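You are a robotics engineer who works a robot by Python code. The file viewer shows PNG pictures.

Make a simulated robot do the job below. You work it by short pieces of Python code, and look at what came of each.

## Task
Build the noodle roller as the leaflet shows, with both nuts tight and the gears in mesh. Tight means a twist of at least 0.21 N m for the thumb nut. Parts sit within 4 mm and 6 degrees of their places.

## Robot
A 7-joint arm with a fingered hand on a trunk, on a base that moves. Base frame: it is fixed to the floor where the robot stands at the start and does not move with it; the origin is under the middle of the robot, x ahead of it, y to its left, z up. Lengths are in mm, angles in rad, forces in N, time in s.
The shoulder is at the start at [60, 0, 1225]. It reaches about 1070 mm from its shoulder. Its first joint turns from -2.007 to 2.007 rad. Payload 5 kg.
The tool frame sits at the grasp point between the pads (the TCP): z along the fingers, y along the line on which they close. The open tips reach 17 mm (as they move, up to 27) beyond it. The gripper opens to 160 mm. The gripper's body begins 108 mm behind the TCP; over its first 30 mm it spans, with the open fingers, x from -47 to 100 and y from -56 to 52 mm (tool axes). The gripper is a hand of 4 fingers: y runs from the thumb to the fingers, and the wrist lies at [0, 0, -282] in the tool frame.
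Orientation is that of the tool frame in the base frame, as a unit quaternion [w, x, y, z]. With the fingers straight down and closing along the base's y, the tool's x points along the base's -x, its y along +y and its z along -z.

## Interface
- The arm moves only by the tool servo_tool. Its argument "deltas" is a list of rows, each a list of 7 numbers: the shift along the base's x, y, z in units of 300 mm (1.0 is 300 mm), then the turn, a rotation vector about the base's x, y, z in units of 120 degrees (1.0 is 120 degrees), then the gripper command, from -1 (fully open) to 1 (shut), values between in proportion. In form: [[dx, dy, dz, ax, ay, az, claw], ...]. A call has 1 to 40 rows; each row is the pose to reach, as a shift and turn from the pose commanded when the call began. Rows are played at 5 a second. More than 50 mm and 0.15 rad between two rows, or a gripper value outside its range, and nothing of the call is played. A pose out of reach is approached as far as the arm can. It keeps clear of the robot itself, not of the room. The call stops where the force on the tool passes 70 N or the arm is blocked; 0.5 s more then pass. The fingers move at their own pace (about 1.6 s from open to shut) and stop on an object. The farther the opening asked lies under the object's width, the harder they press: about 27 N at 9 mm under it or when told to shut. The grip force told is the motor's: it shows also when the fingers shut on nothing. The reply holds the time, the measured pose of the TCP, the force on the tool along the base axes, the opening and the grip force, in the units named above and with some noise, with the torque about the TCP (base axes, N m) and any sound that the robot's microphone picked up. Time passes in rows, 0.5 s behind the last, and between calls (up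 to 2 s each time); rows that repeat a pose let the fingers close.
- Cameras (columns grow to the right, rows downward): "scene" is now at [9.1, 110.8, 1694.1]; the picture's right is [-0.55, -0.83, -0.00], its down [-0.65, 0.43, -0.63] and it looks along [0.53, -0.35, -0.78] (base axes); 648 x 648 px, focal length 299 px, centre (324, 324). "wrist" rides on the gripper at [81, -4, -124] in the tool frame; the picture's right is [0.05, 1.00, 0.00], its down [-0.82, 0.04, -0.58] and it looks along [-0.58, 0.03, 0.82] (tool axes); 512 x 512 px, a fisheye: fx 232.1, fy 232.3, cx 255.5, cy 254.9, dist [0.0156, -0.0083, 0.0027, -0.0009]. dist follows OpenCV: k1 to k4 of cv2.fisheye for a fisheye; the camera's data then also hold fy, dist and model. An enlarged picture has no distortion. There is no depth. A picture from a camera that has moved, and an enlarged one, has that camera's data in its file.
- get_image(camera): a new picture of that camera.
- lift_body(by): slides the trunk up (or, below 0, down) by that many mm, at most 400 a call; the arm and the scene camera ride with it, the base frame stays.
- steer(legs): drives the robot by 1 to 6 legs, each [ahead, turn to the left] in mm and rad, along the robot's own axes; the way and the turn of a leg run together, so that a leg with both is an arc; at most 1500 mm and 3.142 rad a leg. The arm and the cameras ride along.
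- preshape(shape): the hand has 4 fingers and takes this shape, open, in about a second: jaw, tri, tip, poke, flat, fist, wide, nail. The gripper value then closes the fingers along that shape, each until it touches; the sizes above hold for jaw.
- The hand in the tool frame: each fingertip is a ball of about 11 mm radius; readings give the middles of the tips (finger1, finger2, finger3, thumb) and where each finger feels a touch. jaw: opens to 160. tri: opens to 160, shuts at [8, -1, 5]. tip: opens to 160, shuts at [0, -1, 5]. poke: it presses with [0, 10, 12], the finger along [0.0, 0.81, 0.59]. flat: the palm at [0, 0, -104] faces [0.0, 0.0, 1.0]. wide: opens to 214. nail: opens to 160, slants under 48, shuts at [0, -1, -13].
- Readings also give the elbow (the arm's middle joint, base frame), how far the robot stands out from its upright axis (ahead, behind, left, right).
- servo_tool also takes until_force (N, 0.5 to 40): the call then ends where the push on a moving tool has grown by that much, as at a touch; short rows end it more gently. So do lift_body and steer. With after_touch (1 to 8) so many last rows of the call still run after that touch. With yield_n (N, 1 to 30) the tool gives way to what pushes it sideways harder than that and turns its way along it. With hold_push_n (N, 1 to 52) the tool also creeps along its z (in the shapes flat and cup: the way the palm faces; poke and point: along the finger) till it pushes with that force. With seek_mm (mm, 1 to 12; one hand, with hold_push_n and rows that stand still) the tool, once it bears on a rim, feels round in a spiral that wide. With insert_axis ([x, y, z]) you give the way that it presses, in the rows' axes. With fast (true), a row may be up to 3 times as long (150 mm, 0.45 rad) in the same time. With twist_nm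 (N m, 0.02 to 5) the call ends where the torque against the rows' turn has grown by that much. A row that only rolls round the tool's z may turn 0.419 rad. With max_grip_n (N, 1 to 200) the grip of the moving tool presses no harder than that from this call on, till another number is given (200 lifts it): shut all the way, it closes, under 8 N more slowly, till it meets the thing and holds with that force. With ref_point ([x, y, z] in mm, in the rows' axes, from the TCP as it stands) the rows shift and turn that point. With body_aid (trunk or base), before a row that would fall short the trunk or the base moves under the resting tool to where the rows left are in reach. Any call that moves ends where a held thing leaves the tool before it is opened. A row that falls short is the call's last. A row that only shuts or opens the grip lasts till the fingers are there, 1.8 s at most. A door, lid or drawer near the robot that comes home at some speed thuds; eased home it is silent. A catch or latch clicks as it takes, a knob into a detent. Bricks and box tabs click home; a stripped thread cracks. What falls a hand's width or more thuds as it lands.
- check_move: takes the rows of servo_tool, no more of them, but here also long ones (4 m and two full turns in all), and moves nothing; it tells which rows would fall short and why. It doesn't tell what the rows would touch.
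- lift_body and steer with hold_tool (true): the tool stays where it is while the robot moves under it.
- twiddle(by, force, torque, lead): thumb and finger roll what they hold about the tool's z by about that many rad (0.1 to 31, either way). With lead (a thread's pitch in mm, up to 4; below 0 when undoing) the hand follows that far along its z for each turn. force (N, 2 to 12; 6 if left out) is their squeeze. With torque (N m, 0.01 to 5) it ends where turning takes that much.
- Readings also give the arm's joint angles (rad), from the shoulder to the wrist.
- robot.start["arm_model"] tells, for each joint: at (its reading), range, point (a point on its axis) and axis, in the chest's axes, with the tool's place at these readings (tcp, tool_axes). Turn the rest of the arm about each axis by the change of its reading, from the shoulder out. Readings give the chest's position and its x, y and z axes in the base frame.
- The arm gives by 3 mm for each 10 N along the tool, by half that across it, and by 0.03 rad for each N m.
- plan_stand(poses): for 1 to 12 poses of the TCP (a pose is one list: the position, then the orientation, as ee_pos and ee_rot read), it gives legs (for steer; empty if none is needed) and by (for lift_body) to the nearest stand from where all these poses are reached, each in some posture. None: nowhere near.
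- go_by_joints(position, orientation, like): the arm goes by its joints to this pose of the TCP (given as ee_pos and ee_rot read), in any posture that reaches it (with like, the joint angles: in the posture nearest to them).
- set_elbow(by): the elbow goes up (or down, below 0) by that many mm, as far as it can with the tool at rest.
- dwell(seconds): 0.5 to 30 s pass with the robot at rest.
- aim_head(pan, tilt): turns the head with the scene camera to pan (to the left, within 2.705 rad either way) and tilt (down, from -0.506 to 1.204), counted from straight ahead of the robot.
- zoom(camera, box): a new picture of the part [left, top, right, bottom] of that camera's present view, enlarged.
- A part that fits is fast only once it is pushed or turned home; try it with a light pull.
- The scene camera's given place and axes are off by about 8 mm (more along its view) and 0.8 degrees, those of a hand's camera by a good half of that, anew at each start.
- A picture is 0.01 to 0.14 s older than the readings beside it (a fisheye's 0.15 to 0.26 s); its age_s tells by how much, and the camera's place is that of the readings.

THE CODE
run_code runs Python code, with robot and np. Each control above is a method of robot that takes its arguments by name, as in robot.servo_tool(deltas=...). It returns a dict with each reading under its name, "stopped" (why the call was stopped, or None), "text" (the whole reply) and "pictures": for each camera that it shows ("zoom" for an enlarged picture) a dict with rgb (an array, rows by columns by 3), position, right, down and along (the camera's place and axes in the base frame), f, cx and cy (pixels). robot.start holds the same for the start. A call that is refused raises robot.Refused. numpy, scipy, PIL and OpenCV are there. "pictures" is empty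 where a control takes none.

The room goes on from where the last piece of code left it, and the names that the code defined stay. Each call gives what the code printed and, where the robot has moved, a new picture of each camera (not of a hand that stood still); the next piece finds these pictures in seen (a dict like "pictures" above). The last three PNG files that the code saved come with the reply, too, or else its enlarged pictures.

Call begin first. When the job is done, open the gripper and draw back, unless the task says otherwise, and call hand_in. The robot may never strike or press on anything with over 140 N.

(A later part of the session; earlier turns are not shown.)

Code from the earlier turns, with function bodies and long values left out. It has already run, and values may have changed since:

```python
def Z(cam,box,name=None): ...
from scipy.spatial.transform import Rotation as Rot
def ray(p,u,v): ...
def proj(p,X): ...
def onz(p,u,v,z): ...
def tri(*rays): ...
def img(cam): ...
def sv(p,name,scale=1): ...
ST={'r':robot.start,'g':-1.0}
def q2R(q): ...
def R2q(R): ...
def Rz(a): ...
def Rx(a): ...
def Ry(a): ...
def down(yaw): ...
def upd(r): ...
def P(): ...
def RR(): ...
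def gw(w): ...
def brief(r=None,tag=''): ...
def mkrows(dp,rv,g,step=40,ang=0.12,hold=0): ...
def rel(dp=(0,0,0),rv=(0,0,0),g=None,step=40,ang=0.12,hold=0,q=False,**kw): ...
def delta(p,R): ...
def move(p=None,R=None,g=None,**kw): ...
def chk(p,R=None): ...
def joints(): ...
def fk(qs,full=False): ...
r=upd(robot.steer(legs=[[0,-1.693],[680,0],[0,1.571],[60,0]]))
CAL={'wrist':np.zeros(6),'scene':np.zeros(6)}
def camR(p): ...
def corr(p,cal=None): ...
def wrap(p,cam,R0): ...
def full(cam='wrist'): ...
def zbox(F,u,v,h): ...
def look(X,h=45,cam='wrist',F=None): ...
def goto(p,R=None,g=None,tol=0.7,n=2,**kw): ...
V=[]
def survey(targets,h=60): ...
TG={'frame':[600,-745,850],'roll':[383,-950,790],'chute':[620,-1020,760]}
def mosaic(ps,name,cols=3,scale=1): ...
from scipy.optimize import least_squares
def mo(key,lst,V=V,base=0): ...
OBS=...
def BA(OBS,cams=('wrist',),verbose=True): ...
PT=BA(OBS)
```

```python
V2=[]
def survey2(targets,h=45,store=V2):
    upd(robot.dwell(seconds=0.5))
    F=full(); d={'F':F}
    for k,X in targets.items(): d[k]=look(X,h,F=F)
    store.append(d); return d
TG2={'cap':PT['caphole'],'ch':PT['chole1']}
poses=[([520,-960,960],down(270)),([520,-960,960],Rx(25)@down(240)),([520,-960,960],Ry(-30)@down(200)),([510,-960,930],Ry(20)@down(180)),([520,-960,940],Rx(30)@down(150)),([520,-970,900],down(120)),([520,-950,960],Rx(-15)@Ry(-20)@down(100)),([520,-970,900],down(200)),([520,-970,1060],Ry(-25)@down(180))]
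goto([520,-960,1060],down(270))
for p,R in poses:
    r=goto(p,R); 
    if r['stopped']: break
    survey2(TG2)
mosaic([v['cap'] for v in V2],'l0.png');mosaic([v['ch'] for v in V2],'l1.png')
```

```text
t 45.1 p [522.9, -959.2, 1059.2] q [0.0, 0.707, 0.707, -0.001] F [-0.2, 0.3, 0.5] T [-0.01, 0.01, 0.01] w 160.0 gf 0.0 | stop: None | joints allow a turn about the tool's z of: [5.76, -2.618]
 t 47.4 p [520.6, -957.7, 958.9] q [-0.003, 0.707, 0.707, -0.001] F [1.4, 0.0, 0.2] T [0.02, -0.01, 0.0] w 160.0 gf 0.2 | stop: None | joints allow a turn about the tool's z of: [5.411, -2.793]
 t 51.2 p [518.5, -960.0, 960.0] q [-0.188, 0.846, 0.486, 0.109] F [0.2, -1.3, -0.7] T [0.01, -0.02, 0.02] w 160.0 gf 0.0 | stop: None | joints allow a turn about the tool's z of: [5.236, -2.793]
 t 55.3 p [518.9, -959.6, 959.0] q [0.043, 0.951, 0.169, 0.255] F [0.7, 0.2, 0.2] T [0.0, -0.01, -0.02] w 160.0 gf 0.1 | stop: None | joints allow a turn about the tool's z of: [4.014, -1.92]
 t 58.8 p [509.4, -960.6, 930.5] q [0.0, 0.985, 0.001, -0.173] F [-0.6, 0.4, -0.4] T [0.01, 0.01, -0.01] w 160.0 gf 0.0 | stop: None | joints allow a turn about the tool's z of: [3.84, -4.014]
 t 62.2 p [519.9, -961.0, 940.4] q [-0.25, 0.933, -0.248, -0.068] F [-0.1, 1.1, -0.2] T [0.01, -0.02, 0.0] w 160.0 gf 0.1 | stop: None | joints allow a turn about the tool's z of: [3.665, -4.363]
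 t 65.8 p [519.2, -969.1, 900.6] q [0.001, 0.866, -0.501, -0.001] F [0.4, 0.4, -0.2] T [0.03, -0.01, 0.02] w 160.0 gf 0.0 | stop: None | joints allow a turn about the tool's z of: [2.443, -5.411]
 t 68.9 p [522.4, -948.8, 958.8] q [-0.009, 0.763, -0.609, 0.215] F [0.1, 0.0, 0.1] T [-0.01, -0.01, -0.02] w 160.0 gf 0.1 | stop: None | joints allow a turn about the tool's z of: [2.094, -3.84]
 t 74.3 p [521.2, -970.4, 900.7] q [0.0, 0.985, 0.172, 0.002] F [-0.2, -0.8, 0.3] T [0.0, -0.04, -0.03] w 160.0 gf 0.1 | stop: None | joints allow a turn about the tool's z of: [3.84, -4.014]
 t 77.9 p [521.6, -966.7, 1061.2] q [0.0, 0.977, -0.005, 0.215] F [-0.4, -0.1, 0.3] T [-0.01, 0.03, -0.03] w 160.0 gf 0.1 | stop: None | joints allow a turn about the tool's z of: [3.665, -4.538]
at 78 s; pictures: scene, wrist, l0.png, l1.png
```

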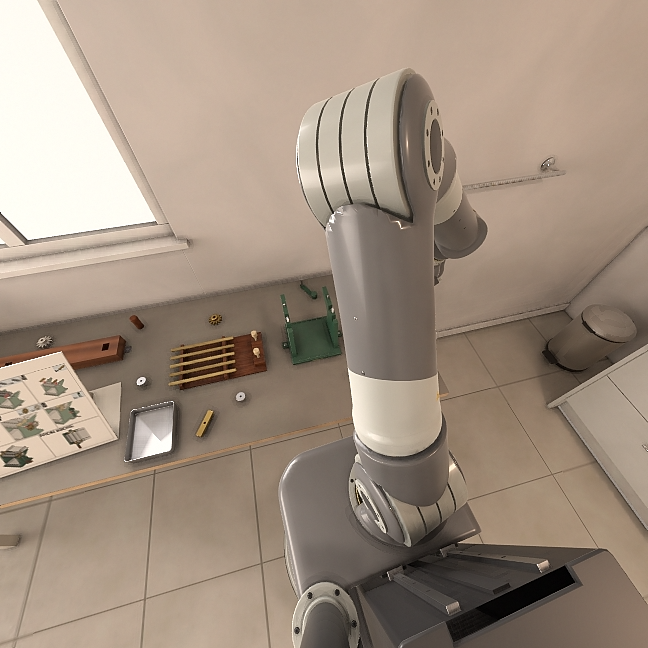

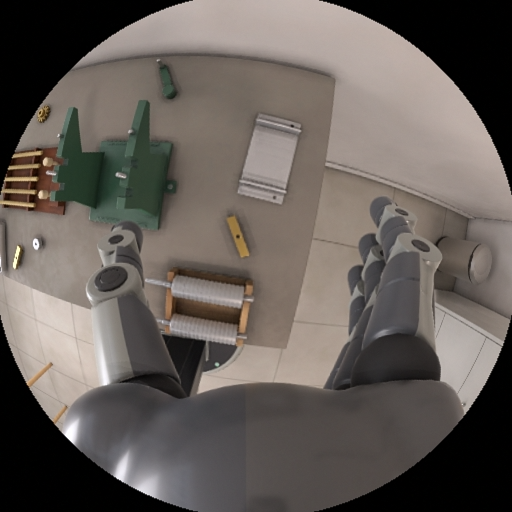

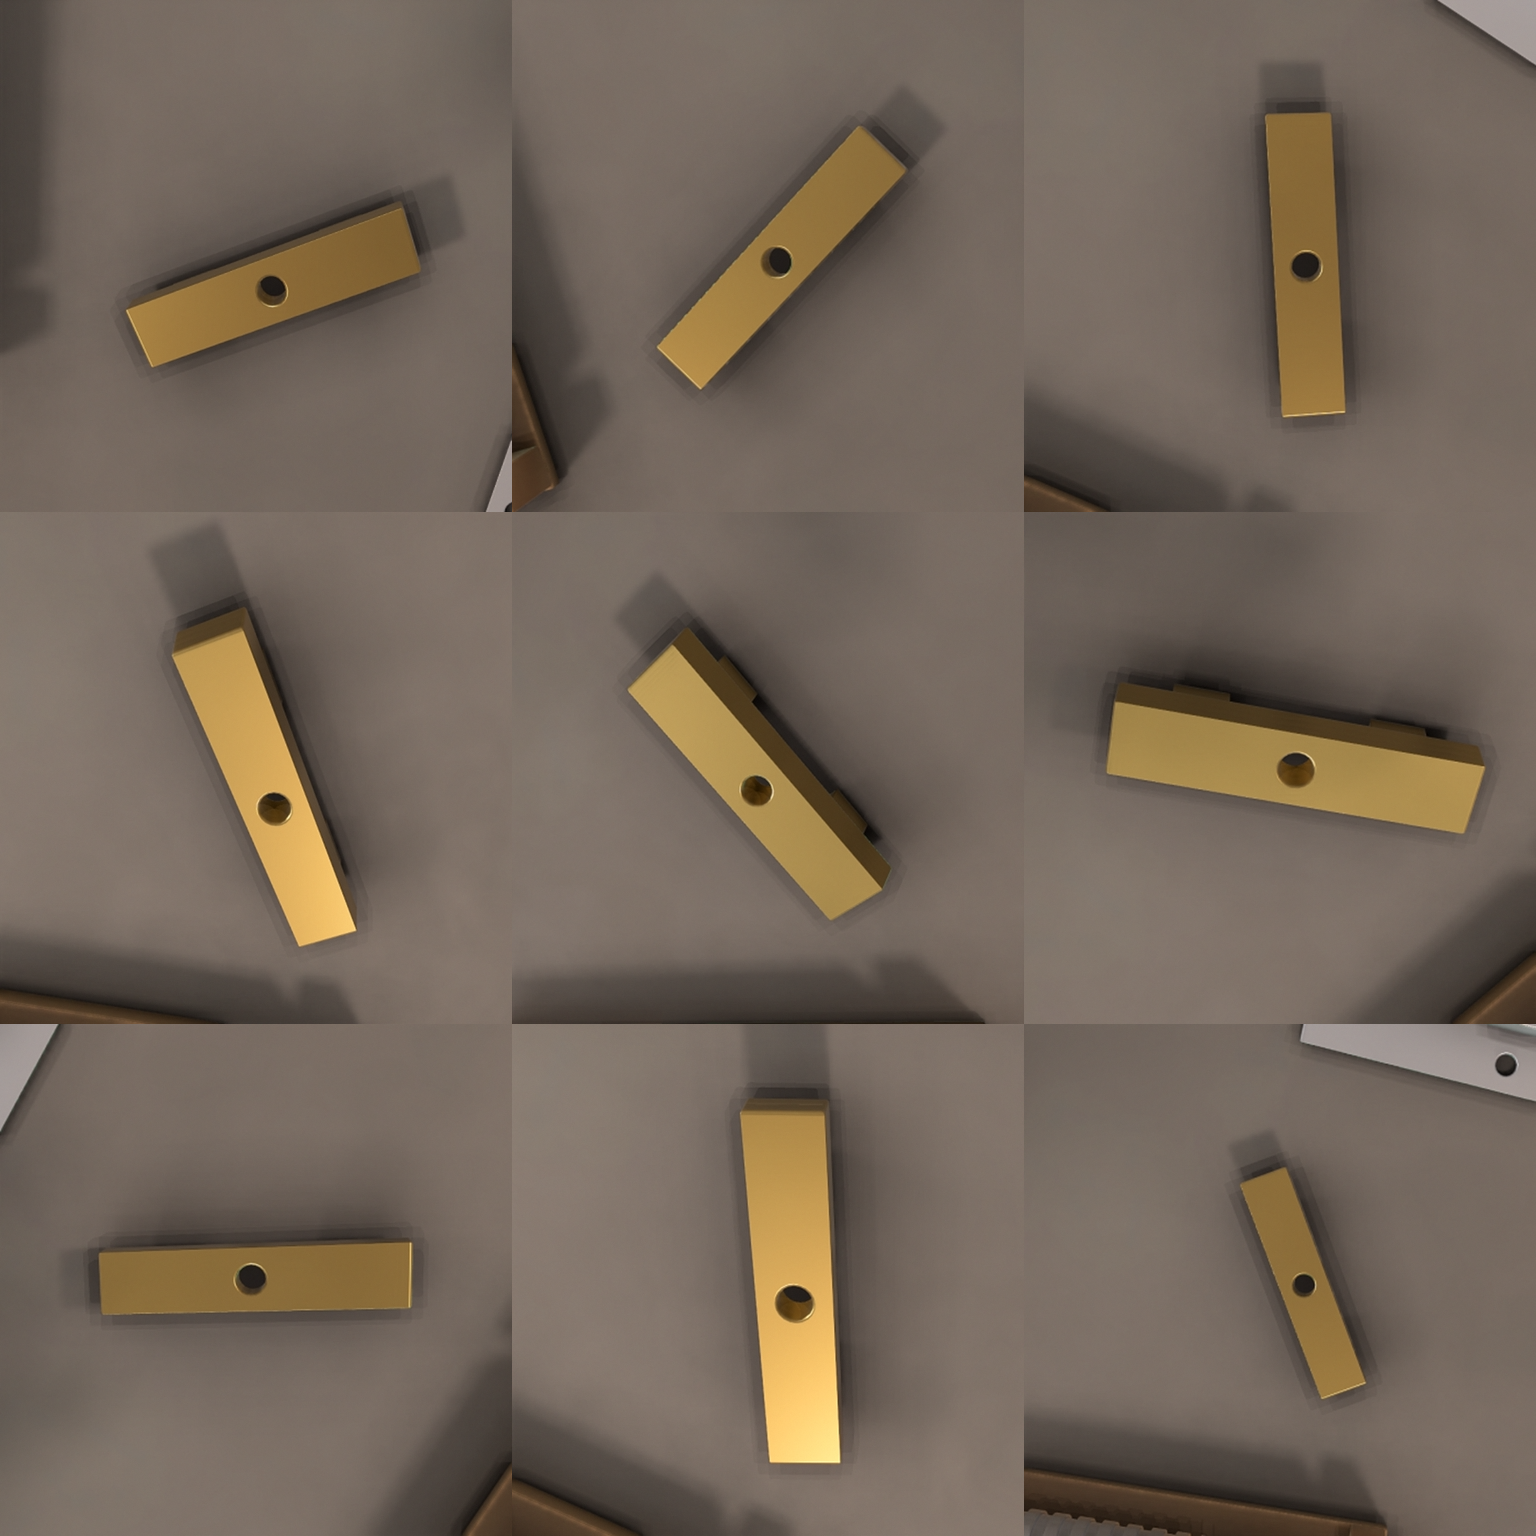

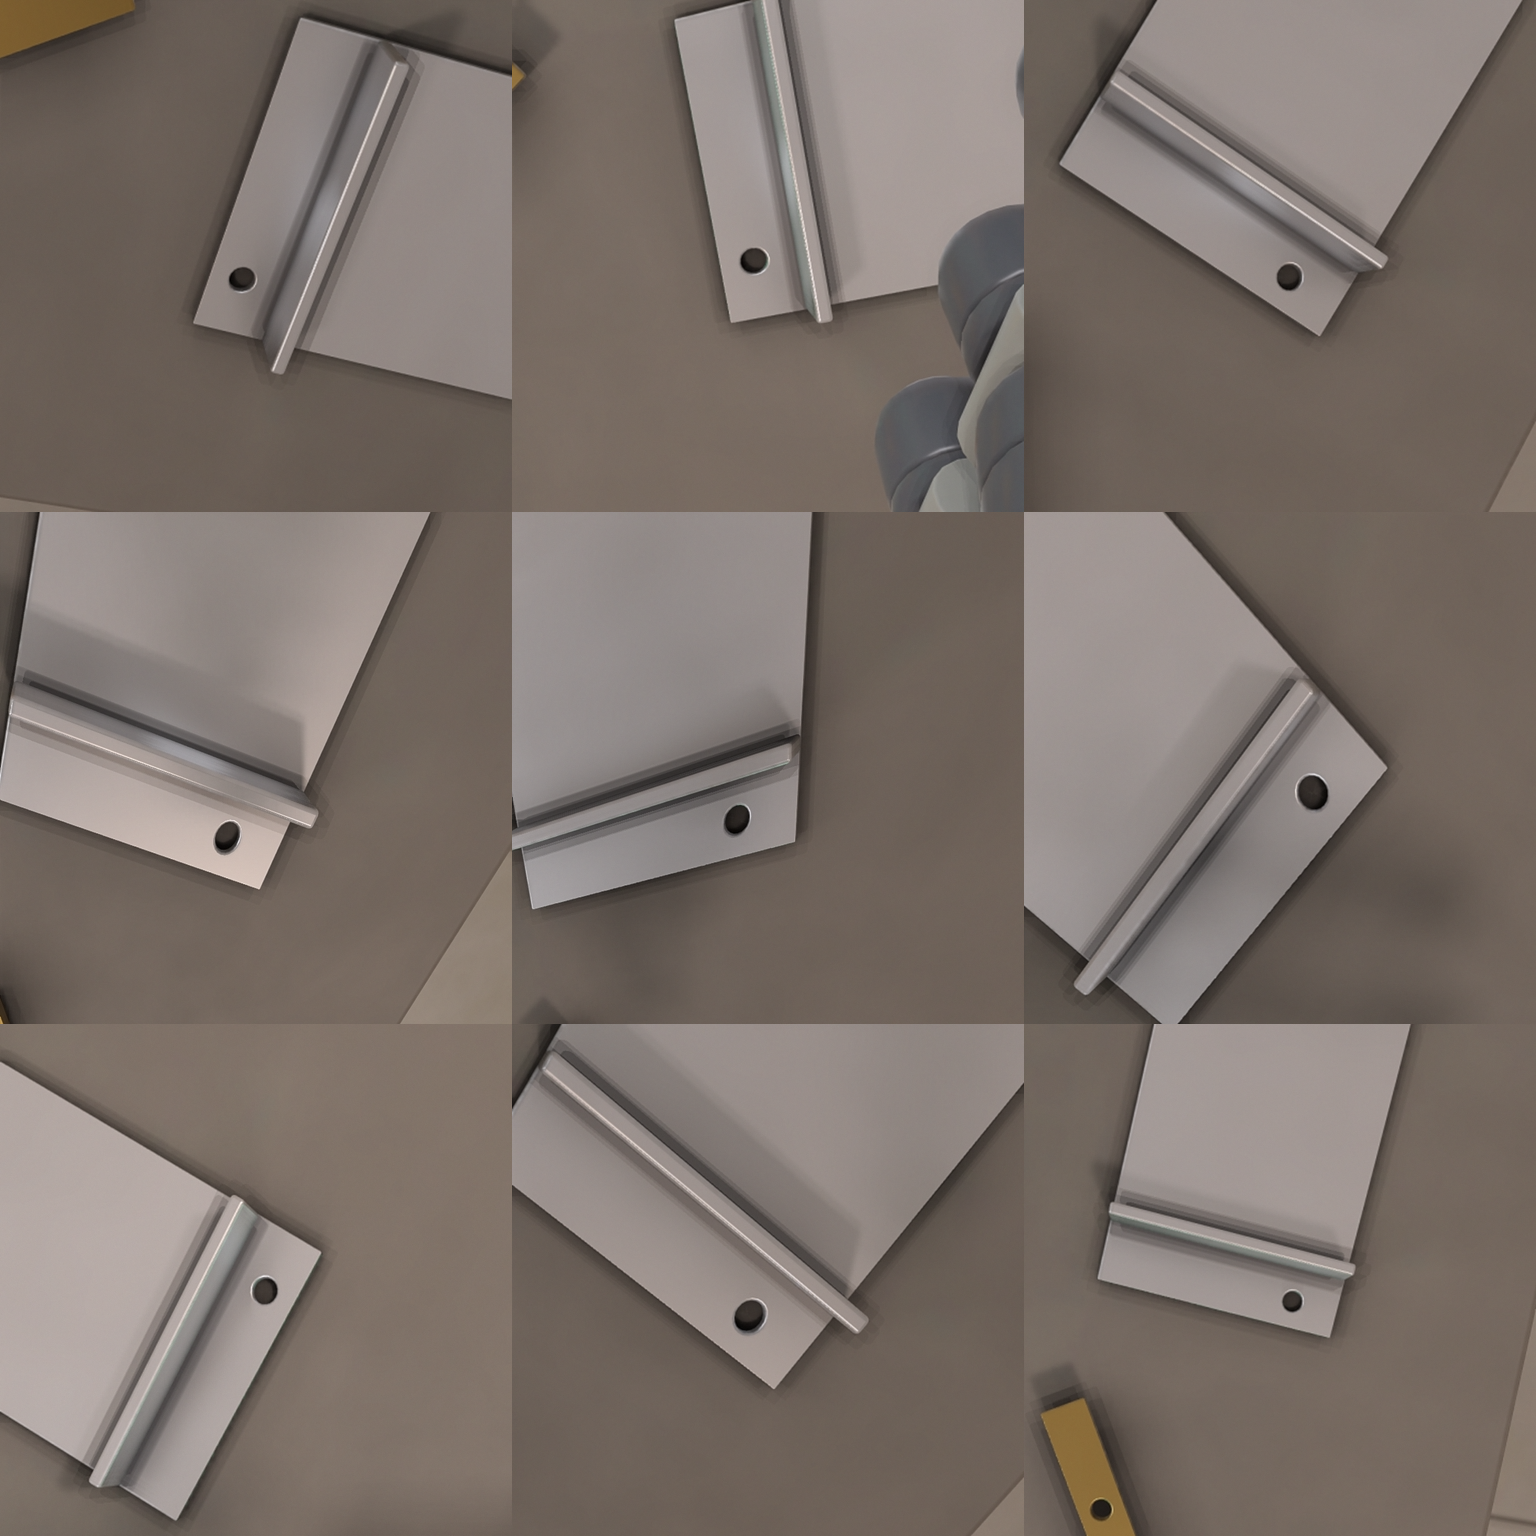

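```python
OBS['caphole']+=mo('cap',[(272,291),(776.5,262),(1307,266),(274.5,808.5),(757,790.5),(1296,770),(250.5,1279),(795,1303.5),(1304,1285)],V2)
OBS['chole1']+=mo('ch',[(243,279),(755,260.5),(1290,276.5),(227.5,837),(737,820),(1312,792),(264,1290),(750,1316),(1293,1301)],V2)
OBS['cB']+=mo('ch',[(194,322),(731,322),(1320,335),(259,889),(795,842),(1387,768),(321,1252),(774,1389),(1330,1337)],V2)
OBS['cA']+=mo('ch',[(301,18),(675,19),(1060,163),(532,909),(176,1520),(1098,1278)],V2)
OBS['cap_a']=mo('cap',[(127,311),(657,347),(1283,416),(299,946),(830,920),(1465,833),(411,1307),(770,1463),(1322,1398)],V2)
OBS['cap_b']=mo('cap',[(152,367),(700,389),(1345,412),(356,930),(883,889),(1484,767),(411,1242),(840,1463),(1366,1383)],V2)
OBS['cap_c']=mo('cap',[(421,271),(907,170),(1331,114),(244,629),(673,645),(1116,702),(99,1253),(825,1112),(1286,1168)],V2)
OBS['cap_d']=mo('cap',[(402,207),(861,126),(1266,115),(173,656),(628,690),(1107,773),(102,1314),(741,1112),(1241,1186)],V2)
PT=BA(OBS)
for i in range(6):
    upd(robot.dwell(seconds=0.5)); print(P(),ST['r']['ee_rot'])
for d in [(1,0,0),(1,0,0),(1,0,0),(0,-1,0),(0,-1,0),(0,0,-1),(0,0,-1),(0,0,0),(0,0,0)]:
    rel(d,hold=1,q=True); print(d,P(),ST['r']['ee_rot'])
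```

```text
wrist [-1.569  1.377 -4.924  0.359 15.815  0.271] sd [0.329 0.427 0.568 1.213 1.027 1.058]
caphole [ 497.9 -948.4  796.8] [0.4, 1.1, 0.9, 1.7, 1.0, 0.8, 1.0, 0.5, 1.4, 0.8, 0.2, 0.4, 0.7, 1.1]
tcorner [  257.2 -1057.1   780.5] [0.3, 0.8, 1.3]
chole1 [  572.1 -1012.4   782.4] [0.4, 1.6, 0.6, 1.8, 0.8, 1.1, 1.0, 0.3, 1.3, 0.8, 0.6, 0.2, 0.8, 1.6]
cA [ 576.6 -944.5  783.2] [0.7, 3.0, 1.3, 1.8, 0.1, 0.7, 1.3, 0.8, 0.6, 0.2, 1.3]
cB [  560.3 -1026.1   782.6] [0.5, 1.9, 1.4, 1.6, 0.7, 1.0, 1.0, 0.3, 1.3, 0.8, 0.4, 0.2, 0.8, 1.6]
cC [ 735.1 -975.2  785.7] [0.5, 0.6, 0.5, 2.0, 1.0]
cD [  719.3 -1056.5   784.6] [0.7, 0.9, 1.0, 2.1, 0.5]
lugR [ 587.9 -816.6  787.8] [0.7, 0.6, 0.1, 1.1, 0.6]
studR [ 590.1 -793.5  940.3] [0.8, 0.9, 0.8, 2.4, 2.9]
pinR [ 651.1 -800.9  931.1] [0.8, 0.3, 0.7, 0.4]
studL [ 611.2 -639.1  930.5] [1.2, 0.8]
pinL [ 669.2 -657.7  931.7] [0.1, 0.1]
crankpin [ 855.  -770.   819.6] [1.1, 0.8, 0.5]
cap_a [ 460.2 -955.6  797.2] [0.8, 1.1, 0.8, 1.1, 0.7, 0.2, 0.0, 0.9, 1.0]
cap_b [ 466.1 -969.9  797. ] [0.6, 1.1, 0.8, 1.2, 1.1, 0.2, 0.3, 0.9, 1.1]
cap_c [ 535.8 -941.5  797.2] [0.7, 1.3, 0.8, 1.5, 0.7, 0.1, 0.2, 0.9, 1.3]
cap_d [ 529.7 -927.   797. ] [0.7, 1.2, 0.7, 1.5, 0.8, 0.2, 0.2, 0.8, 1.5]
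[ 521.6 -966.9 1060.9] [0.0, 0.977, -0.005, 0.215]
[ 521.6 -966.9 1060.9] [0.0, 0.977, -0.005, 0.215]
[ 521.6 -966.9 1060.9] [0.0, 0.977, -0.005, 0.215]
[ 521.6 -966.9 1060.9] [0.0, 0.977, -0.005, 0.215]
[ 521.6 -966.9 1060.9] [0.0, 0.977, -0.005, 0.215]
[ 521.6 -966.9 1060.9] [0.0, 0.977, -0.005, 0.215]
(1, 0, 0) [ 520.7 -966.6 1059.8] [0.0, 0.977, -0.005, 0.215]
(1, 0, 0) [ 522.5 -966.5 1059.9] [0.0, 0.977, -0.005, 0.215]
(1, 0, 0) [ 523.3 -967.7 1059.2] [0.0, 0.977, -0.005, 0.215]
(0, -1, 0) [ 523.  -969.3 1058.8] [0.0, 0.977, -0.005, 0.215]
(0, -1, 0) [ 522.6 -969.9 1059.9] [0.0, 0.977, -0.005, 0.215]
(0, 0, -1) [ 522.6 -969.8 1059.9] [0.0, 0.977, -0.005, 0.215]
(0, 0, -1) [ 523.9 -969.5 1057.5] [0.0, 0.977, -0.005, 0.215]
(0, 0, 0) [ 524.2 -969.6 1057.4] [0.0, 0.977, -0.005, 0.215]
(0, 0, 0) [ 524.2 -969.6 1057.4] [0.0, 0.977, -0.005, 0.215]
at 86 s; pictures: scene, wrist
```

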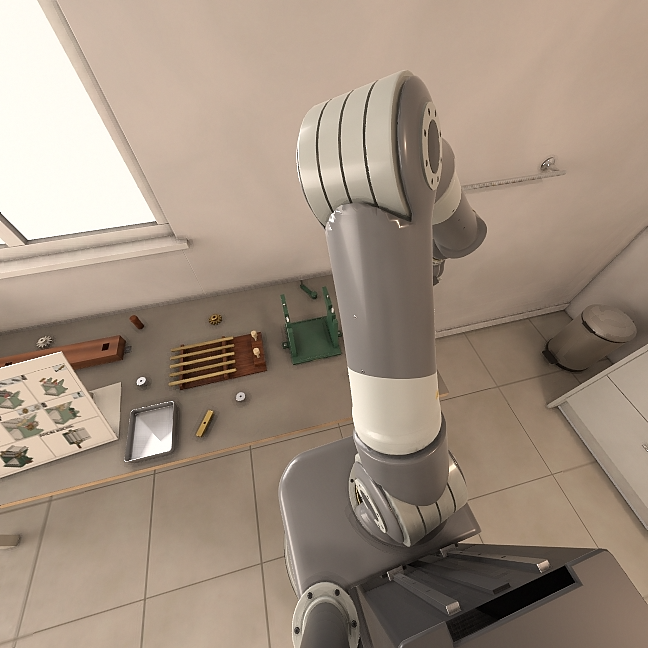

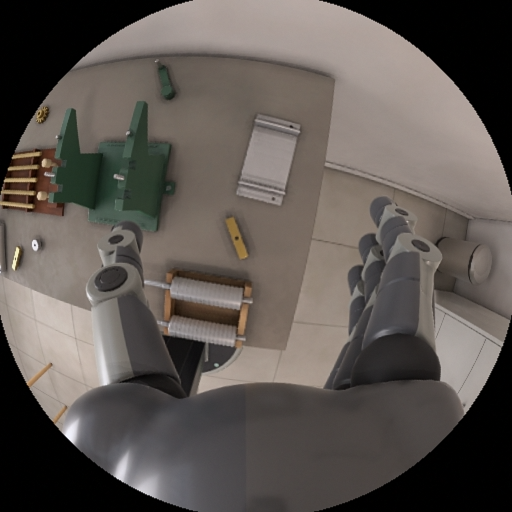

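```python
MT=[];MR=[]
for v in V+V2:
    F=v['F']; t=F['tR'].T@(F['raw']['position']-F['tp']); Rm=F['tR'].T@F['R0']; MT.append(t);MR.append(Rm)
MT=np.array(MT); Rmean=Rot.from_matrix(np.array(MR)).mean()
print(MT.mean(0),MT.std(0)); print(np.array([(Rmean.inv()*Rot.from_matrix(m)).as_rotvec()*1000 for m in MR]).std(0))
MOUNT_t=MT.mean(0);MOUNT_R=Rmean.as_matrix()
c=P().copy(); cR=RR(); L=[]
seq=[((0,0,-20),(0,0,0)),((-20,0,0),(0,0,0)),((0,20,0),(0,0,0)),((0,0,0),(0,0.4363,0)),((0,20,0),(0,0,0)),((-20,0,0),(0,0,0)),((0,100,20),(0,0,0)),((0,100,0),(0,0,0)),((-50,0,0),(0,0,0)),((0,0,0),(0,0,-0.8)),((0,0,0),(0,0,0.8)),((0,0,0),(0,0,0.8)),((0,0,0),(0,0,-0.8)),((50,0,0),(0,0,0)),((0,0,5),(0,0,0)),((0,0,-5),(0,0,0))]
for d,rv in seq:
    rel(d,rv,hold=1,q=True); c=c+d; cR=Rot.from_rotvec(rv).as_matrix()@cR
    F=img('wrist'); Rt=camR(F)@MOUNT_R.T
    tcp,Rf=fk(ST['r']['joint angles']); Rc=np.array(ST['r']['chest axes']).T; tcp=Rc@tcp+ST['r']['chest position']
    print(d,rv,(P()-c).round(1),(Rot.from_matrix(Rt@cR.T).as_rotvec()*1000).round(1),(tcp-c).round(1),ST['r']['chest position'])
```

```text
[  81.306   -3.441 -123.729] [1.043 0.736 1.093]
[1.497 1.092 1.053]
(0, 0, -20) (0, 0, 0) [-1.6 -0.8 -0.5] [ 1.1 -1.2  0.7] [-1.7 -0.6  0.3] [7.7, -679.1, 1225.1]
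(-20, 0, 0) (0, 0, 0) [-1.4 -0.1 -1.1] [ 0.5 -1.3  1.4] [ 1.1  1.3 -1.6] [9.4, -678.3, 1224.2]
(0, 20, 0) (0, 0, 0) [-1.1 -1.5  0. ] [0.1 0.3 0.7] [-0.6 -1.1 -0.9] [8.7, -679.7, 1224.9]
(0, 0, 0) (0, 0.4363, 0) [-1.4  1.3 -0.4] [-2.2 -4.3  0.8] [0.3 0.4 0.3] [9.5, -679.5, 1225.0]
(0, 20, 0) (0, 0, 0) [-2.   0.2 -0.1] [-0.1 -5.1 -0.8] [-1.9 -0.9 -1. ] [8.2, -680.0, 1224.3]
(-20, 0, 0) (0, 0, 0) [-3.4  1.1 -0.5] [-0.4 -5.5  1.4] [-2.6  0.7 -0.1] [8.3, -678.7, 1225.3]
(0, 100, 20) (0, 0, 0) [-0.2  0.7  0.3] [-3.  -0.9  8.6] [-1.2  1.8  0.4] [7.9, -678.3, 1225.4]
(0, 100, 0) (0, 0, 0) [-1.3 -1.4  0.4] [-2.4 -2.5  7.7] [-2.1 -0.1  0.8] [8.1, -679.2, 1225.4]
(-50, 0, 0) (0, 0, 0) [-1.6  2.7 -0.8] [-2.2 -4.3  7.4] [-4.3  2.6  0.7] [6.4, -678.1, 1224.8]
(0, 0, 0) (0, 0, -0.8) [-1.3  0.1  0.9] [-3.8 -0.8  4.3] [-2.8  1.1  0.9] [6.2, -678.4, 1224.8]
(0, 0, 0) (0, 0, 0.8) [-1.5  0.6  0.6] [-3.7 -3.9  5.5] [-2.5  0.7  1.7] [6.1, -678.2, 1224.8]
(0, 0, 0) (0, 0, 0.8) [-1.1  0.3  0.5] [-0.2 -5.6  8.5] [-0.5  0.6  0.7] [8.9, -679.2, 1224.5]
(0, 0, 0) (0, 0, -0.8) [-0.6  1.6  1.3] [-3.7 -1.4  3.7] [-0.9  0.   0.6] [7.9, -679.2, 1225.1]
(50, 0, 0) (0, 0, 0) [-1.7  2.3  0.6] [-5.7  3.   5.3] [-1.7  1.8  0.3] [8.0, -679.2, 1225.1]
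(0, 0, 5) (0, 0, 0) [-1.4  0.8  1.3] [-4.3 -1.   4.6] [-1.8  0.5  0.6] [8.1, -679.2, 1225.1]
(0, 0, -5) (0, 0, 0) [-0.7  1.1  0.9] [-3.9 -0.9  3.9] [-2.6  1.5  1.3] [7.7, -679.2, 1225.1]
at 104 s; pictures: scene, wrist
```

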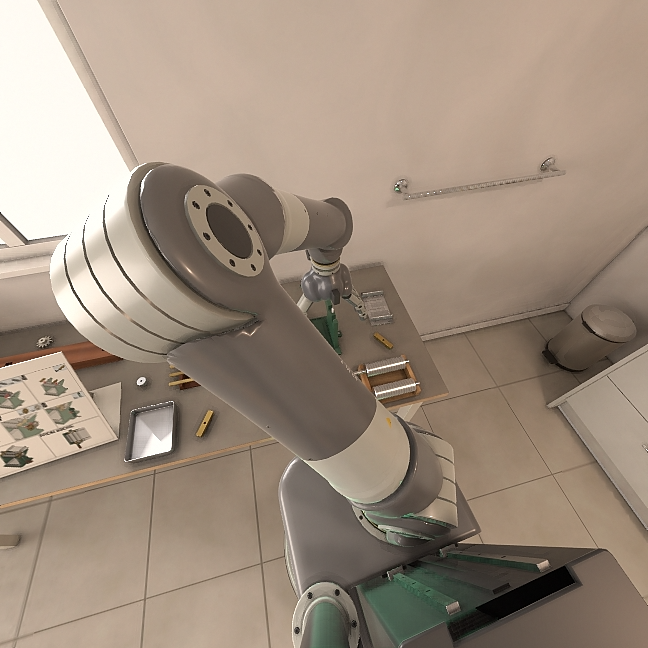

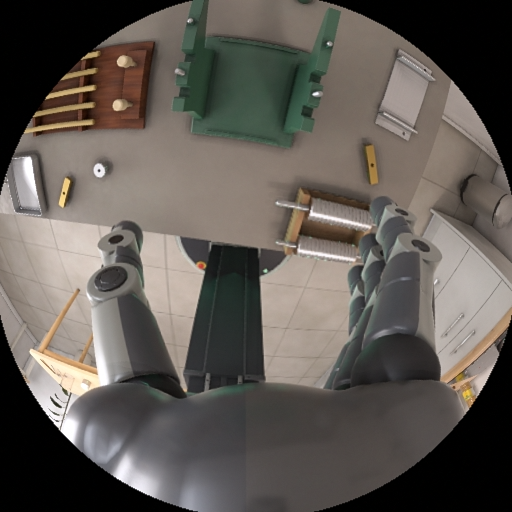

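```python
MOUNT_t=np.array([81.3,-3.6,-123.8])
KF={'p':c+np.array([-1.3,1.0,0.8]),'v':0.3,'fused':False}
def P(): return KF['p'].copy()
def kf_meas(z,var=0.5):
    k=KF['v']/(KF['v']+var); KF['p']=KF['p']+k*(np.array(z,float)-KF['p']); KF['v']*=(1-k)
def upd(r,dp=None,rv=None):
    if 'ee_pos' not in r: return r
    old=np.array(ST['r']['ee_pos']); ST['r']=r; z=np.array(r['ee_pos'],float)
    if dp is None:
        if np.linalg.norm(z-old)<0.45: KF['p']=KF['p']+(z-old); return r
        KF['p']=z; KF['v']=0.5
    else:
        KF['p']=KF['p']+dp; KF['v']+=(0.15+0.005*np.linalg.norm(dp)+1.0*np.linalg.norm(rv))**2
        if np.linalg.norm(z-KF['p'])>3.2 or r['stopped']: KF['p']=z;KF['v']=0.5
        elif np.linalg.norm(z-old)>0.3: kf_meas(z)
    KF['fused']=False
    return r
def rel(dp=(0,0,0),rv=(0,0,0),g=None,step=40,ang=0.12,hold=0,q=False,**kw):
    if g is None: g=ST['g']
    ST['g']=g
    dp=np.array(dp,float);rv=np.array(rv,float)
    rows=mkrows(dp,rv,g,step,ang,hold)
    k=1 if len(rows)<=40 else int(np.ceil(len(rows)/38))
    plain=not any(a in kw for a in ['hold_push_n','yield_n','ref_point','body_aid'])
    for i in range(k):
        r=robot.servo_tool(deltas=mkrows(dp/k,rv/k,g,step,ang,hold if i==k-1 else 0),**kw)
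        upd(r,dp/k,rv/k) if plain else upd(r)
        if r['stopped']: break
    if not q or r['stopped']: brief(r)
    return r
def brief(r=None,tag=''):
    r=r or ST['r']
    extra=[l for l in r['text'].split('\n') if not any(l.startswith(k) for k in ['clock','ee_pos','ee_rot','ft_force','torque:','grip_width','gripper_force','shape','fingertips:','joint angles','elbow','trunk travel','robot x','stands out','chest','head pan','joints allow'])]
    print(tag,'t',r['clock'],'p',P().round(1),'q',r['ee_rot'],'F',r['ft_force'],'T',r['torque'],'w',r['grip_width'],'gf',r['gripper_force'],'| stop:',r['stopped'],'|',' ; '.join(extra))
def full(cam='wrist'):
    p=img(cam); R0=camR(p)
    if cam=='wrist':
        Rt=R0@MOUNT_R.T
        if not KF['fused']: kf_meas(p['position']-Rt@MOUNT_t); KF['fused']=True
        Rt=Rot.from_matrix(np.array([Rt,RR()])).mean().as_matrix()
        pos=P()+Rt@MOUNT_t; W=Rt@MOUNT_R@R0.T
        p=dict(p); p['position']=pos
        for k in ['right','down','along']: p[k]=W@p[k]
        q=wrap(p,cam,W@R0); q['W']=W; q['tR']=Rt; return q
    q=wrap(p,cam,R0); q['W']=np.eye(3); return q
def zbox(F,u,v,h):
    n=F['rgb'].shape[0]
    u=float(np.clip(u,h,n-h));v=float(np.clip(v,h,n-h))
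    p=dict(robot.zoom(camera=F['cam'],box=[int(round(u-h)),int(round(v-h)),int(round(u-h))+int(2*h),int(round(v-h))+int(2*h)])['pictures']['zoom'])
    p['position']=F['raw']['position']
    for k in ['right','down','along']: p[k]=F['W']@p[k]
    q=wrap(p,F['cam'],F['R0']); q['tR']=F['tR']; return q
for v in V+V2:
    F=v['F']; pos=(F['raw']['position']+F['tp']+F['tR']@MOUNT_t)/2
    for k in v: v[k]['raw']['position']=pos.copy()
def goto(p,R=None,g=None,tol=0.6,n=1,**kw):
    r=move(p,R,g,q=True,hold=1,**kw)
    for i in range(n):
        if r['stopped']: break
        dp,rv=delta(p,R)
        if np.linalg.norm(dp)<tol and np.linalg.norm(rv)<0.004: break
        r=rel(dp,rv,q=True,hold=1,**kw)
    if not r['stopped']: brief(r)
    return r
V3=[]
TG3={'R':[600,-795,920],'L':[618,-645,920]}
for p,yaw in [([470,-715,1020],173),([570,-725,1020],173),([590,-790,1020],120),([600,-680,1020],230),([560,-800,1020],200),([560,-640,1020],150)]:
    r=goto(p,down(yaw))
    if r['stopped']: break
    survey2(TG3,h=60,store=V3)
mosaic([v['R'] for v in V3],'l0.png');mosaic([v['L'] for v in V3],'l1.png')
```

```text
t 105.8 p [ 469.7 -714.9 1020. ] q [-0.001, 0.998, -0.063, -0.001] F [-0.3, 0.5, 0.0] T [-0.01, 0.02, 0.01] w 160.0 gf 0.1 | stop: None | 
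 t 108.0 p [ 569.5 -725.5 1020. ] q [-0.001, 0.998, -0.059, 0.004] F [-0.3, -0.6, 0.0] T [-0.01, -0.02, -0.02] w 160.0 gf 0.0 | stop: None | 
 t 111.0 p [ 590.6 -789.6 1020.6] q [0.0, 0.867, -0.498, -0.001] F [-0.4, -0.4, -0.5] T [-0.03, -0.04, 0.0] w 160.0 gf 0.0 | stop: None | 
 t 115.7 p [ 600.5 -680.4 1019.6] q [-0.005, 0.905, 0.425, 0.001] F [-0.1, 0.4, -0.3] T [-0.03, 0.01, -0.03] w 160.0 gf 0.0 | stop: None | 
 t 118.4 p [ 560.7 -800.4 1020.4] q [0.001, 0.984, 0.177, -0.003] F [0.5, 0.2, -0.6] T [-0.01, -0.05, 0.0] w 160.0 gf 0.1 | stop: None | 
 t 121.5 p [ 560.  -639.5 1021.1] q [0.002, 0.966, -0.257, -0.001] F [0.5, 0.0, 0.7] T [0.0, 0.01, -0.01] w 160.0 gf 0.1 | stop: None |
at 122 s; pictures: scene, wrist, l0.png, l1.png
```

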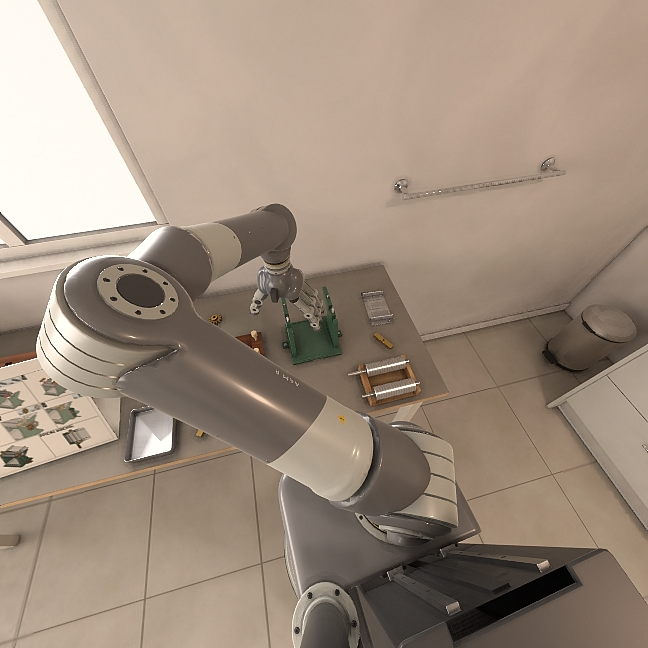

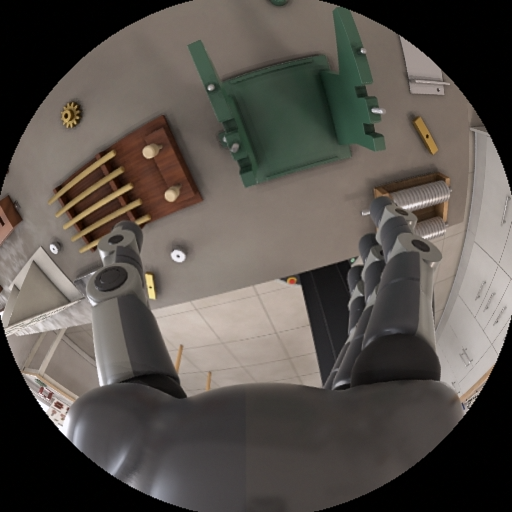

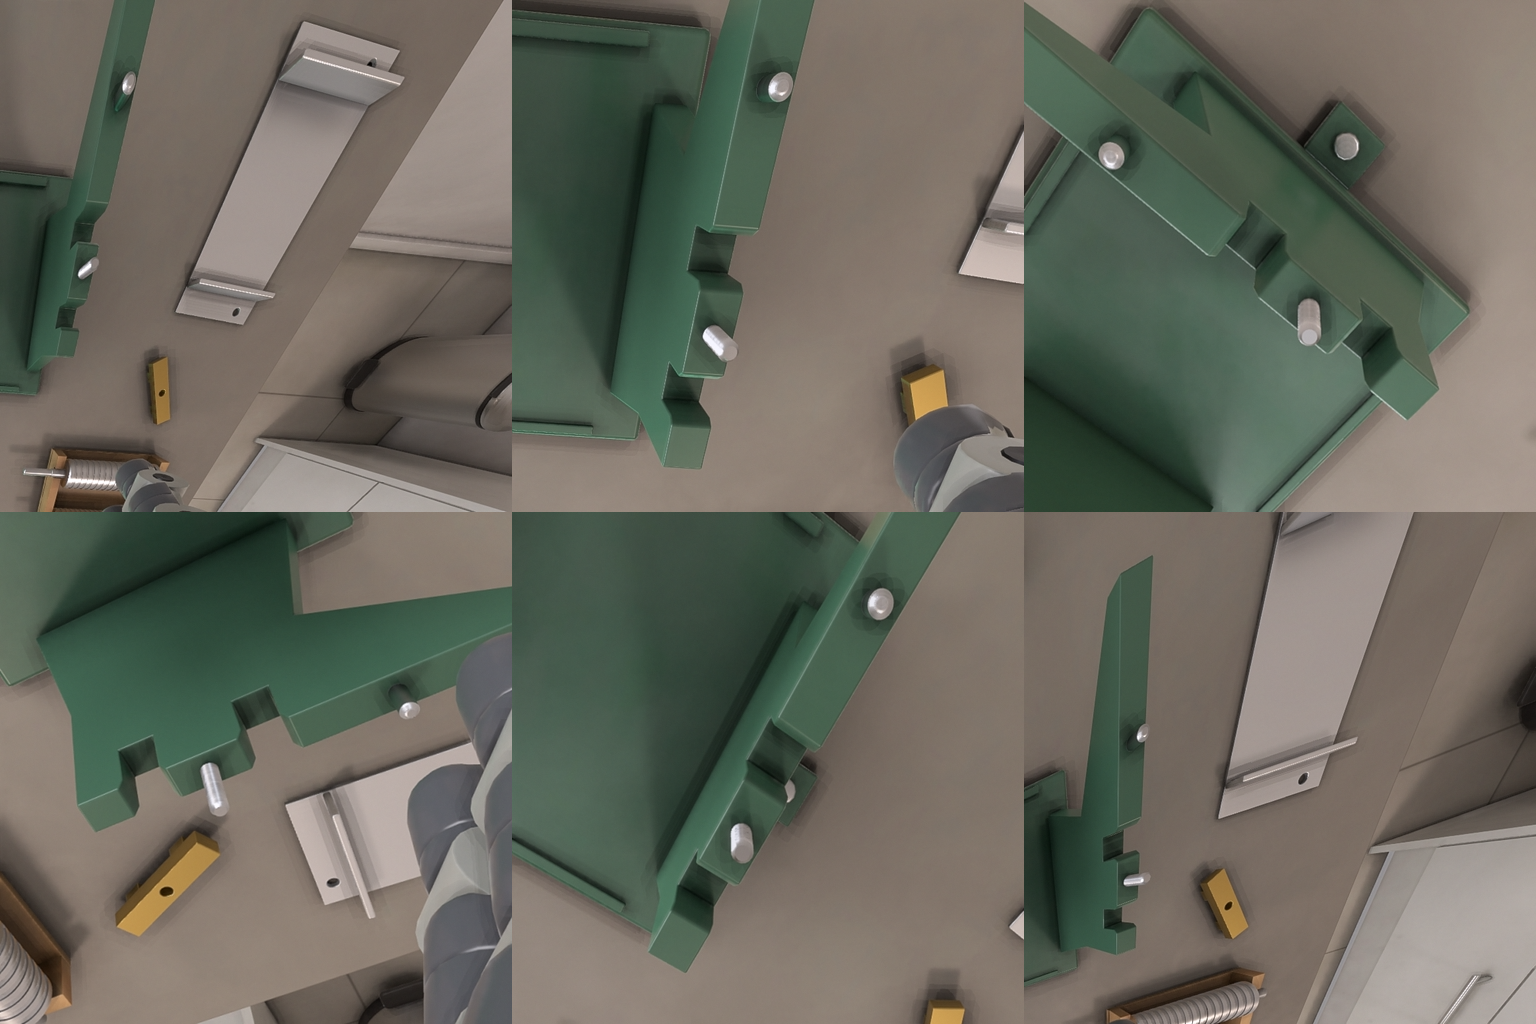

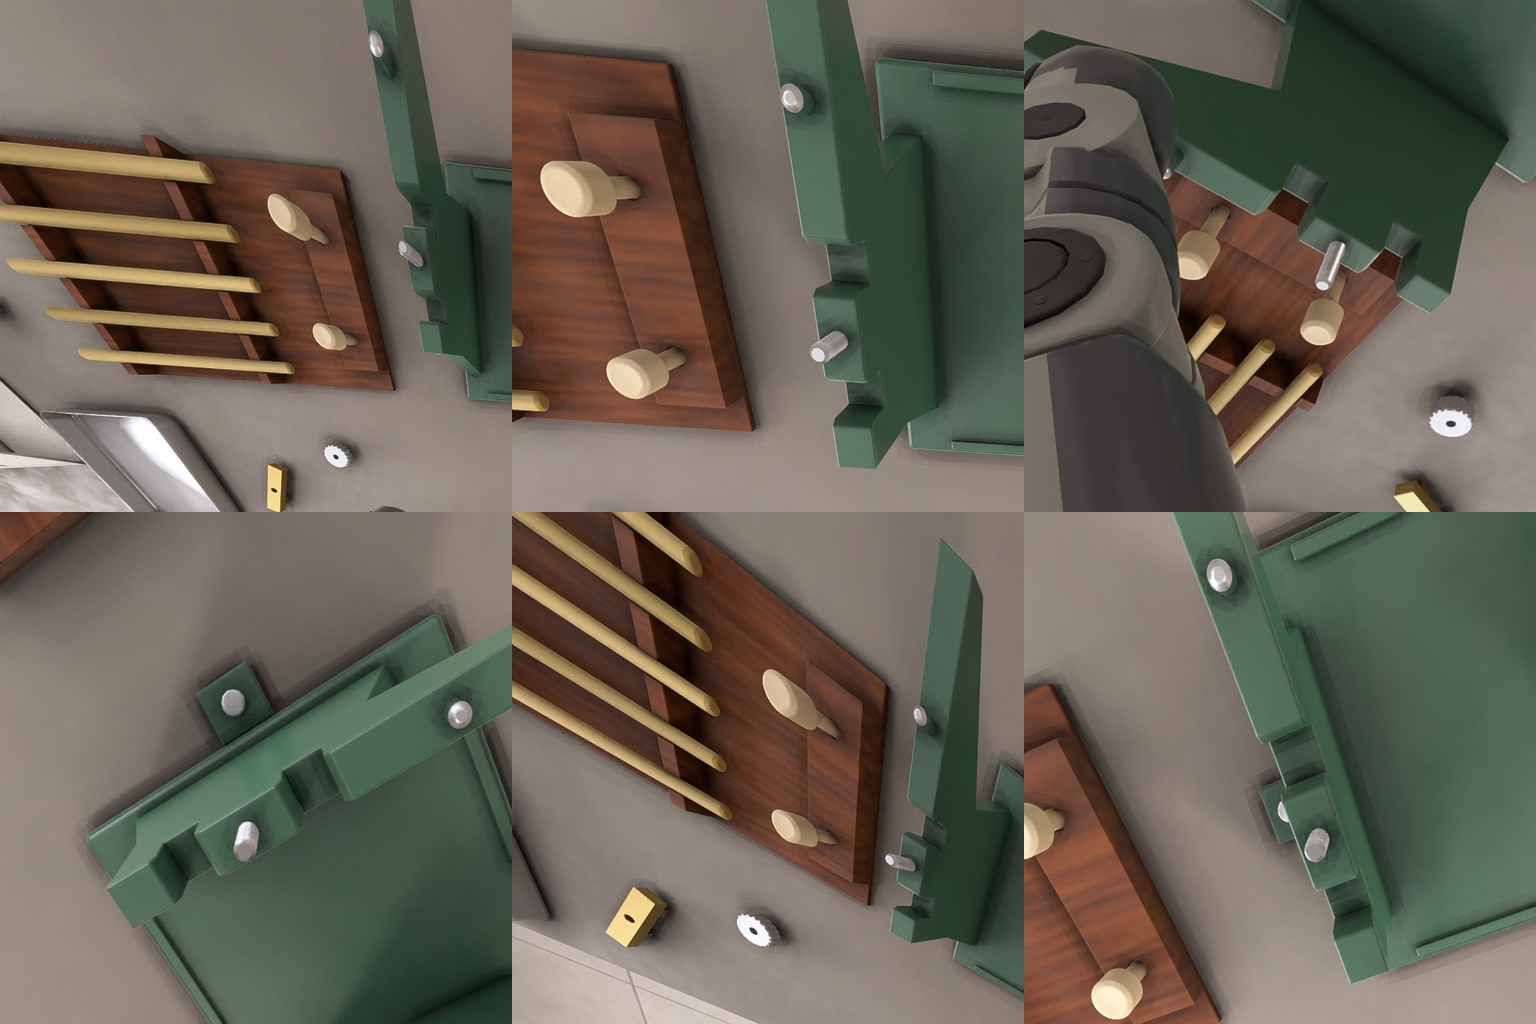

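```python
OBS['studR']=mo('R',[(729,352),(1309,337),(221,809),(742,854),(1146,878)],V3)+mo('frame',[(220,283),(806,308)])
OBS['pinR']+=mo('R',[(128,83),(781,86),(1111,155),(409,710),(880,603),(1143,733)],V3)
OBS['fRi']=mo('R',[(665,467),(1407,419),(79,806),(649,951)],V3)
OBS['fRo']=mo('R',[(701,468),(1438,389),(96,831),(686,972)],V3)
OBS['s2Rb']=mo('R',[(694,227),(269,687)],V3)
OBS['s2Rf']=mo('R',[(688,271),(232,703)],V3)
OBS['s1Rb']=mo('R',[(669,361),(153,735)],V3)
OBS['s1Rf']=mo('R',[(663,400),(119,750)],V3)
OBS['studL']+=mo('L',[(818,354),(1324,285),(243,853),(890,860),(1314,853),(403,246)],V3)
OBS['pinL']+=mo('L',[(376,43),(791,97),(460,714),(920,715),(1218,574)],V3)
OBS['fLo']=mo('L',[(838,466),(1431,312),(107,888),(1351,982)],V3)
OBS['fLi']=mo('L',[(876,468),(1450,292),(133,927),(1388,971)],V3)
OBS['bRR']=mo('R',[(709,28),(1148,7)],V3)+mo('frame',[(140,65),(828,90)])
OBS['bFR']=mo('R',[(636,437),(1469,309),(8,685)],V3)+mo('frame',[(485,123)])
OBS['bRL']=mo('L',[(877,60),(437,615)],V3)+mo('frame',[(167,341),(662,270)])
OBS['bFL']=mo('L',[(910,447),(88,838)],V3)+mo('frame',[(447,377)])
OBS['lugR']+=mo('R',[(1347,146)],V3)
OBS['nut2']=mo('L',[(336,457),(1451,424),(753,931)],V3)
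OBS['cap2']=mo('L',[(275,490),(629,917)],V3)
PT=BA(OBS)
yv=(PT['studL']-PT['studR'])+(PT['pinL']-PT['pinR'])+(PT['fLo']+PT['fLi']-PT['fRo']-PT['fRi'])/2
FY=np.degrees(np.arctan2(yv[1],yv[0]))-90
FO=(PT['studL']+PT['studR'])/2; FO[2]=0
print(FY,FO)
def w2f(p): return Rz(-FY)@(np.array(p,float)-FO)
def f2w(*p): return Rz(FY)@np.array(p if len(p)==3 else p[0],float)+FO
for n in PT: print(n,w2f(PT[n]).round(1))
```

```text
wrist [-0.965  1.43  -5.491  0.119 13.002  1.788] sd [0.232 0.307 0.311 0.842 0.683 0.645]
caphole [ 497.9 -948.   796.9] [0.4, 0.7, 0.3, 1.6, 0.6, 0.3, 0.4, 0.1, 1.0, 0.8, 0.3, 0.5, 0.6, 0.6]
tcorner [  256.  -1056.4   780. ] [0.1, 1.0, 0.9]
chole1 [  572.1 -1012.2   782.6] [0.6, 1.3, 0.2, 1.7, 0.4, 0.6, 0.3, 0.2, 1.2, 0.8, 0.4, 0.2, 0.6, 0.6]
cA [ 576.7 -944.2  784.1] [0.8, 2.6, 1.7, 1.3, 0.3, 0.5, 0.6, 0.4, 1.0, 0.1, 0.8]
cB [  560.3 -1025.9   782.8] [0.4, 1.5, 0.8, 1.5, 0.1, 0.5, 0.5, 0.1, 1.1, 0.7, 0.3, 0.1, 0.5, 0.7]
cC [ 734.5 -975.4  787.6] [0.8, 0.8, 0.3, 1.3, 1.2]
cD [  718.8 -1056.7   785.8] [0.3, 0.8, 0.8, 1.2, 0.4]
lugR [ 588.2 -816.8  789.8] [0.2, 0.3, 0.3, 0.8, 0.9, 0.6]
studR [ 591.6 -792.4  939.9] [0.3, 0.6, 0.3, 0.6, 0.4, 0.6, 0.3]
pinR [ 652.9 -800.6  929.6] [0.8, 0.7, 1.1, 0.1, 0.8, 0.6, 0.6, 0.4, 0.5, 0.3]
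studL [ 610.5 -647.8  939.8] [1.1, 0.8, 0.9, 0.7, 0.9, 0.2, 0.9, 1.2]
pinL [ 672.3 -655.9  929.5] [0.7, 0.3, 0.6, 0.7, 0.4, 0.3, 0.6]
crankpin [ 854.7 -770.8  821.8] [0.4, 0.4, 0.1]
cap_a [ 460.3 -955.   797.2] [0.4, 0.4, 0.3, 0.9, 0.6, 0.3, 0.1, 0.7, 0.6]
cap_b [ 466.1 -969.4  797. ] [0.2, 0.5, 0.2, 1.1, 1.0, 0.3, 0.4, 0.6, 0.3]
cap_c [ 536.  -941.1  797.1] [0.3, 0.4, 0.4, 1.3, 0.8, 0.3, 0.3, 0.7, 0.3]
cap_d [ 530.  -926.6  797. ] [0.4, 0.3, 0.3, 1.1, 0.9, 0.3, 0.4, 0.6, 0.3]
fRi [ 548.1 -780.6  919. ] [0.2, 0.4, 0.3, 0.6]
fRo [ 546.4 -793.4  918.8] [0.2, 0.3, 0.3, 0.4]
s2Rb [ 619.8 -788.1  902.7] [0.0, 0.0]
s2Rf [ 606.9 -787.7  900.8] [0.2, 0.2]
s1Rb [ 578.5 -783.6  900. ] [0.2, 0.2]
s1Rf [ 565.1 -782.5  899.4] [0.1, 0.1]
fLo [ 567.2 -635.3  918.1] [1.1, 0.6, 0.4, 0.2]
fLi [ 565.2 -648.4  917.6] [0.5, 0.4, 0.5, 0.4]
bRR [ 673.5 -814.7  788.3] [1.4, 0.7, 0.8, 1.2]
bFR [ 506.9 -792.9  788.7] [0.5, 0.5, 0.7, 0.3]
bRL [ 695.1 -648.1  790.9] [0.7, 0.1, 1.3, 0.7]
bFL [ 529.7 -626.1  791.3] [0.6, 0.4, 0.4]
nut2 [ 475.8 -440.2  803.3] [0.3, 0.8, 0.1]
cap2 [ 435.  -318.1  793. ] [0.4, 0.5]
-7.508482171150419 [ 601.04  -720.105    0.   ]
caphole [ -72.4 -239.4  796.9]
tcorner [-298.1 -378.5  780. ]
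chole1 [   9.5 -293.4  782.6]
cA [   5.1 -225.3  784.1]
cB [  -0.5 -308.5  782.8]
cC [ 165.7 -235.6  787.6]
cD [ 160.7 -318.3  785.8]
lugR [ -0.1 -97.6 789.8]
studR [  0.  -72.9 939.9]
pinR [ 62.  -73.1 929.6]
studL [ -0.   72.9 939.8]
pinL [ 62.3  73.  929.5]
crankpin [258.1 -17.1 821.8]
cap_a [-108.9 -251.3  797.2]
cap_b [-101.2 -264.8  797. ]
cap_c [ -35.6 -227.6  797.1]
cap_d [ -43.5 -214.   797. ]
fRi [-44.5 -66.9 919. ]
fRo [-44.6 -79.8 918.8]
s2Rb [ 27.5 -64.9 902.7]
s2Rf [ 14.6 -66.2 900.8]
s1Rb [-14.  -65.9 900. ]
s1Rf [-27.5 -66.6 899.4]
fLo [-44.6  79.7 918.1]
fLi [-44.9  66.4 917.6]
bRR [ 84.2 -84.3 788.3]
bFR [-83.9 -84.5 788.7]
bRL [ 83.9  83.7 790.9]
bFL [-83.   83.8 791.3]
nut2 [-160.8  261.2  803.3]
cap2 [-217.1  376.9  793. ]
at 122 s; pictures: none, as the robot has not moved
```

```python
V4=[]
TG4={'tray':[470,-160,790],'cap':[435,-318,795],'n1':[655,-155,800],'n2':PT['nut2']}
for p,yaw in [([450,-400,1020],200),([440,-290,1000],200),([470,-270,960],250),([480,-300,980],150)]:
    r=goto(p,down(yaw)); joints()
    if r['stopped']: break
    upd(robot.dwell(seconds=0.5)); F=full(); d={'F':F}
    for k,X in TG4.items(): d[k]=look(X,90 if k=='tray' else 42,F=F)
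    V4.append(d)
mosaic([v['tray'] for v in V4],'l0.png',cols=2,scale=1.5);mosaic([v['cap'] for v in V4]+[v['n2'] for v in V4]+[v['n1'] for v in V4],'l1.png',cols=4)
```

```text
t 124.7 p [ 449.7 -400.7 1019.6] q [0.002, 0.985, 0.173, 0.001] F [0.1, 0.5, -0.3] T [-0.02, -0.01, 0.01] w 160.0 gf 0.0 | stop: None | 
J [-1.621, 0.738, -1.168, 2.023, 0.531, 1.141, 0.86] elbow [108.5, -412.5, 1499.3] trunk [-834.0, 156.0] xy [10.1, -679.3, -0.062] out [522.0, 302.0, 410.0, 345.0]
 t 127.0 p [ 439.7 -289.6  999.9] q [-0.003, 0.985, 0.173, -0.001] F [-0.9, 0.5, -0.8] T [-0.01, -0.01, 0.02] w 160.0 gf 0.2 | stop: None | 
J [-1.655, 0.874, -1.08, 1.812, 0.571, 1.229, 1.026] elbow [97.1, -376.3, 1456.8] trunk [-834.0, 156.0] xy [10.1, -679.3, -0.062] out [506.0, 302.0, 521.0, 345.0]
 t 130.2 p [ 470.2 -269.8  960.6] q [-0.001, 0.819, 0.574, 0.0] F [0.5, 0.0, -0.2] T [0.01, 0.0, 0.04] w 160.0 gf 0.2 | stop: None | 
J [-1.44, 0.86, -0.806, 1.691, 0.463, 1.087, 0.319] elbow [154.5, -382.3, 1454.7] trunk [-834.0, 156.0] xy [10.1, -679.3, -0.062] out [544.0, 302.0, 545.0, 345.0]
 t 134.7 p [ 480.1 -299.8  979.9] q [-0.001, 0.966, -0.258, -0.001] F [0.9, -0.4, -0.1] T [0.01, -0.03, -0.05] w 160.0 gf 0.0 | stop: None | 
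J [-1.623, 1.08, -1.22, 1.737, 0.707, 1.405, 1.693] elbow [111.6, -334.9, 1389.7] trunk [-834.0, 156.0] xy [10.1, -679.3, -0.062] out [549.0, 302.0, 512.0, 345.0]
at 135 s; pictures: scene, wrist, l0.png
```

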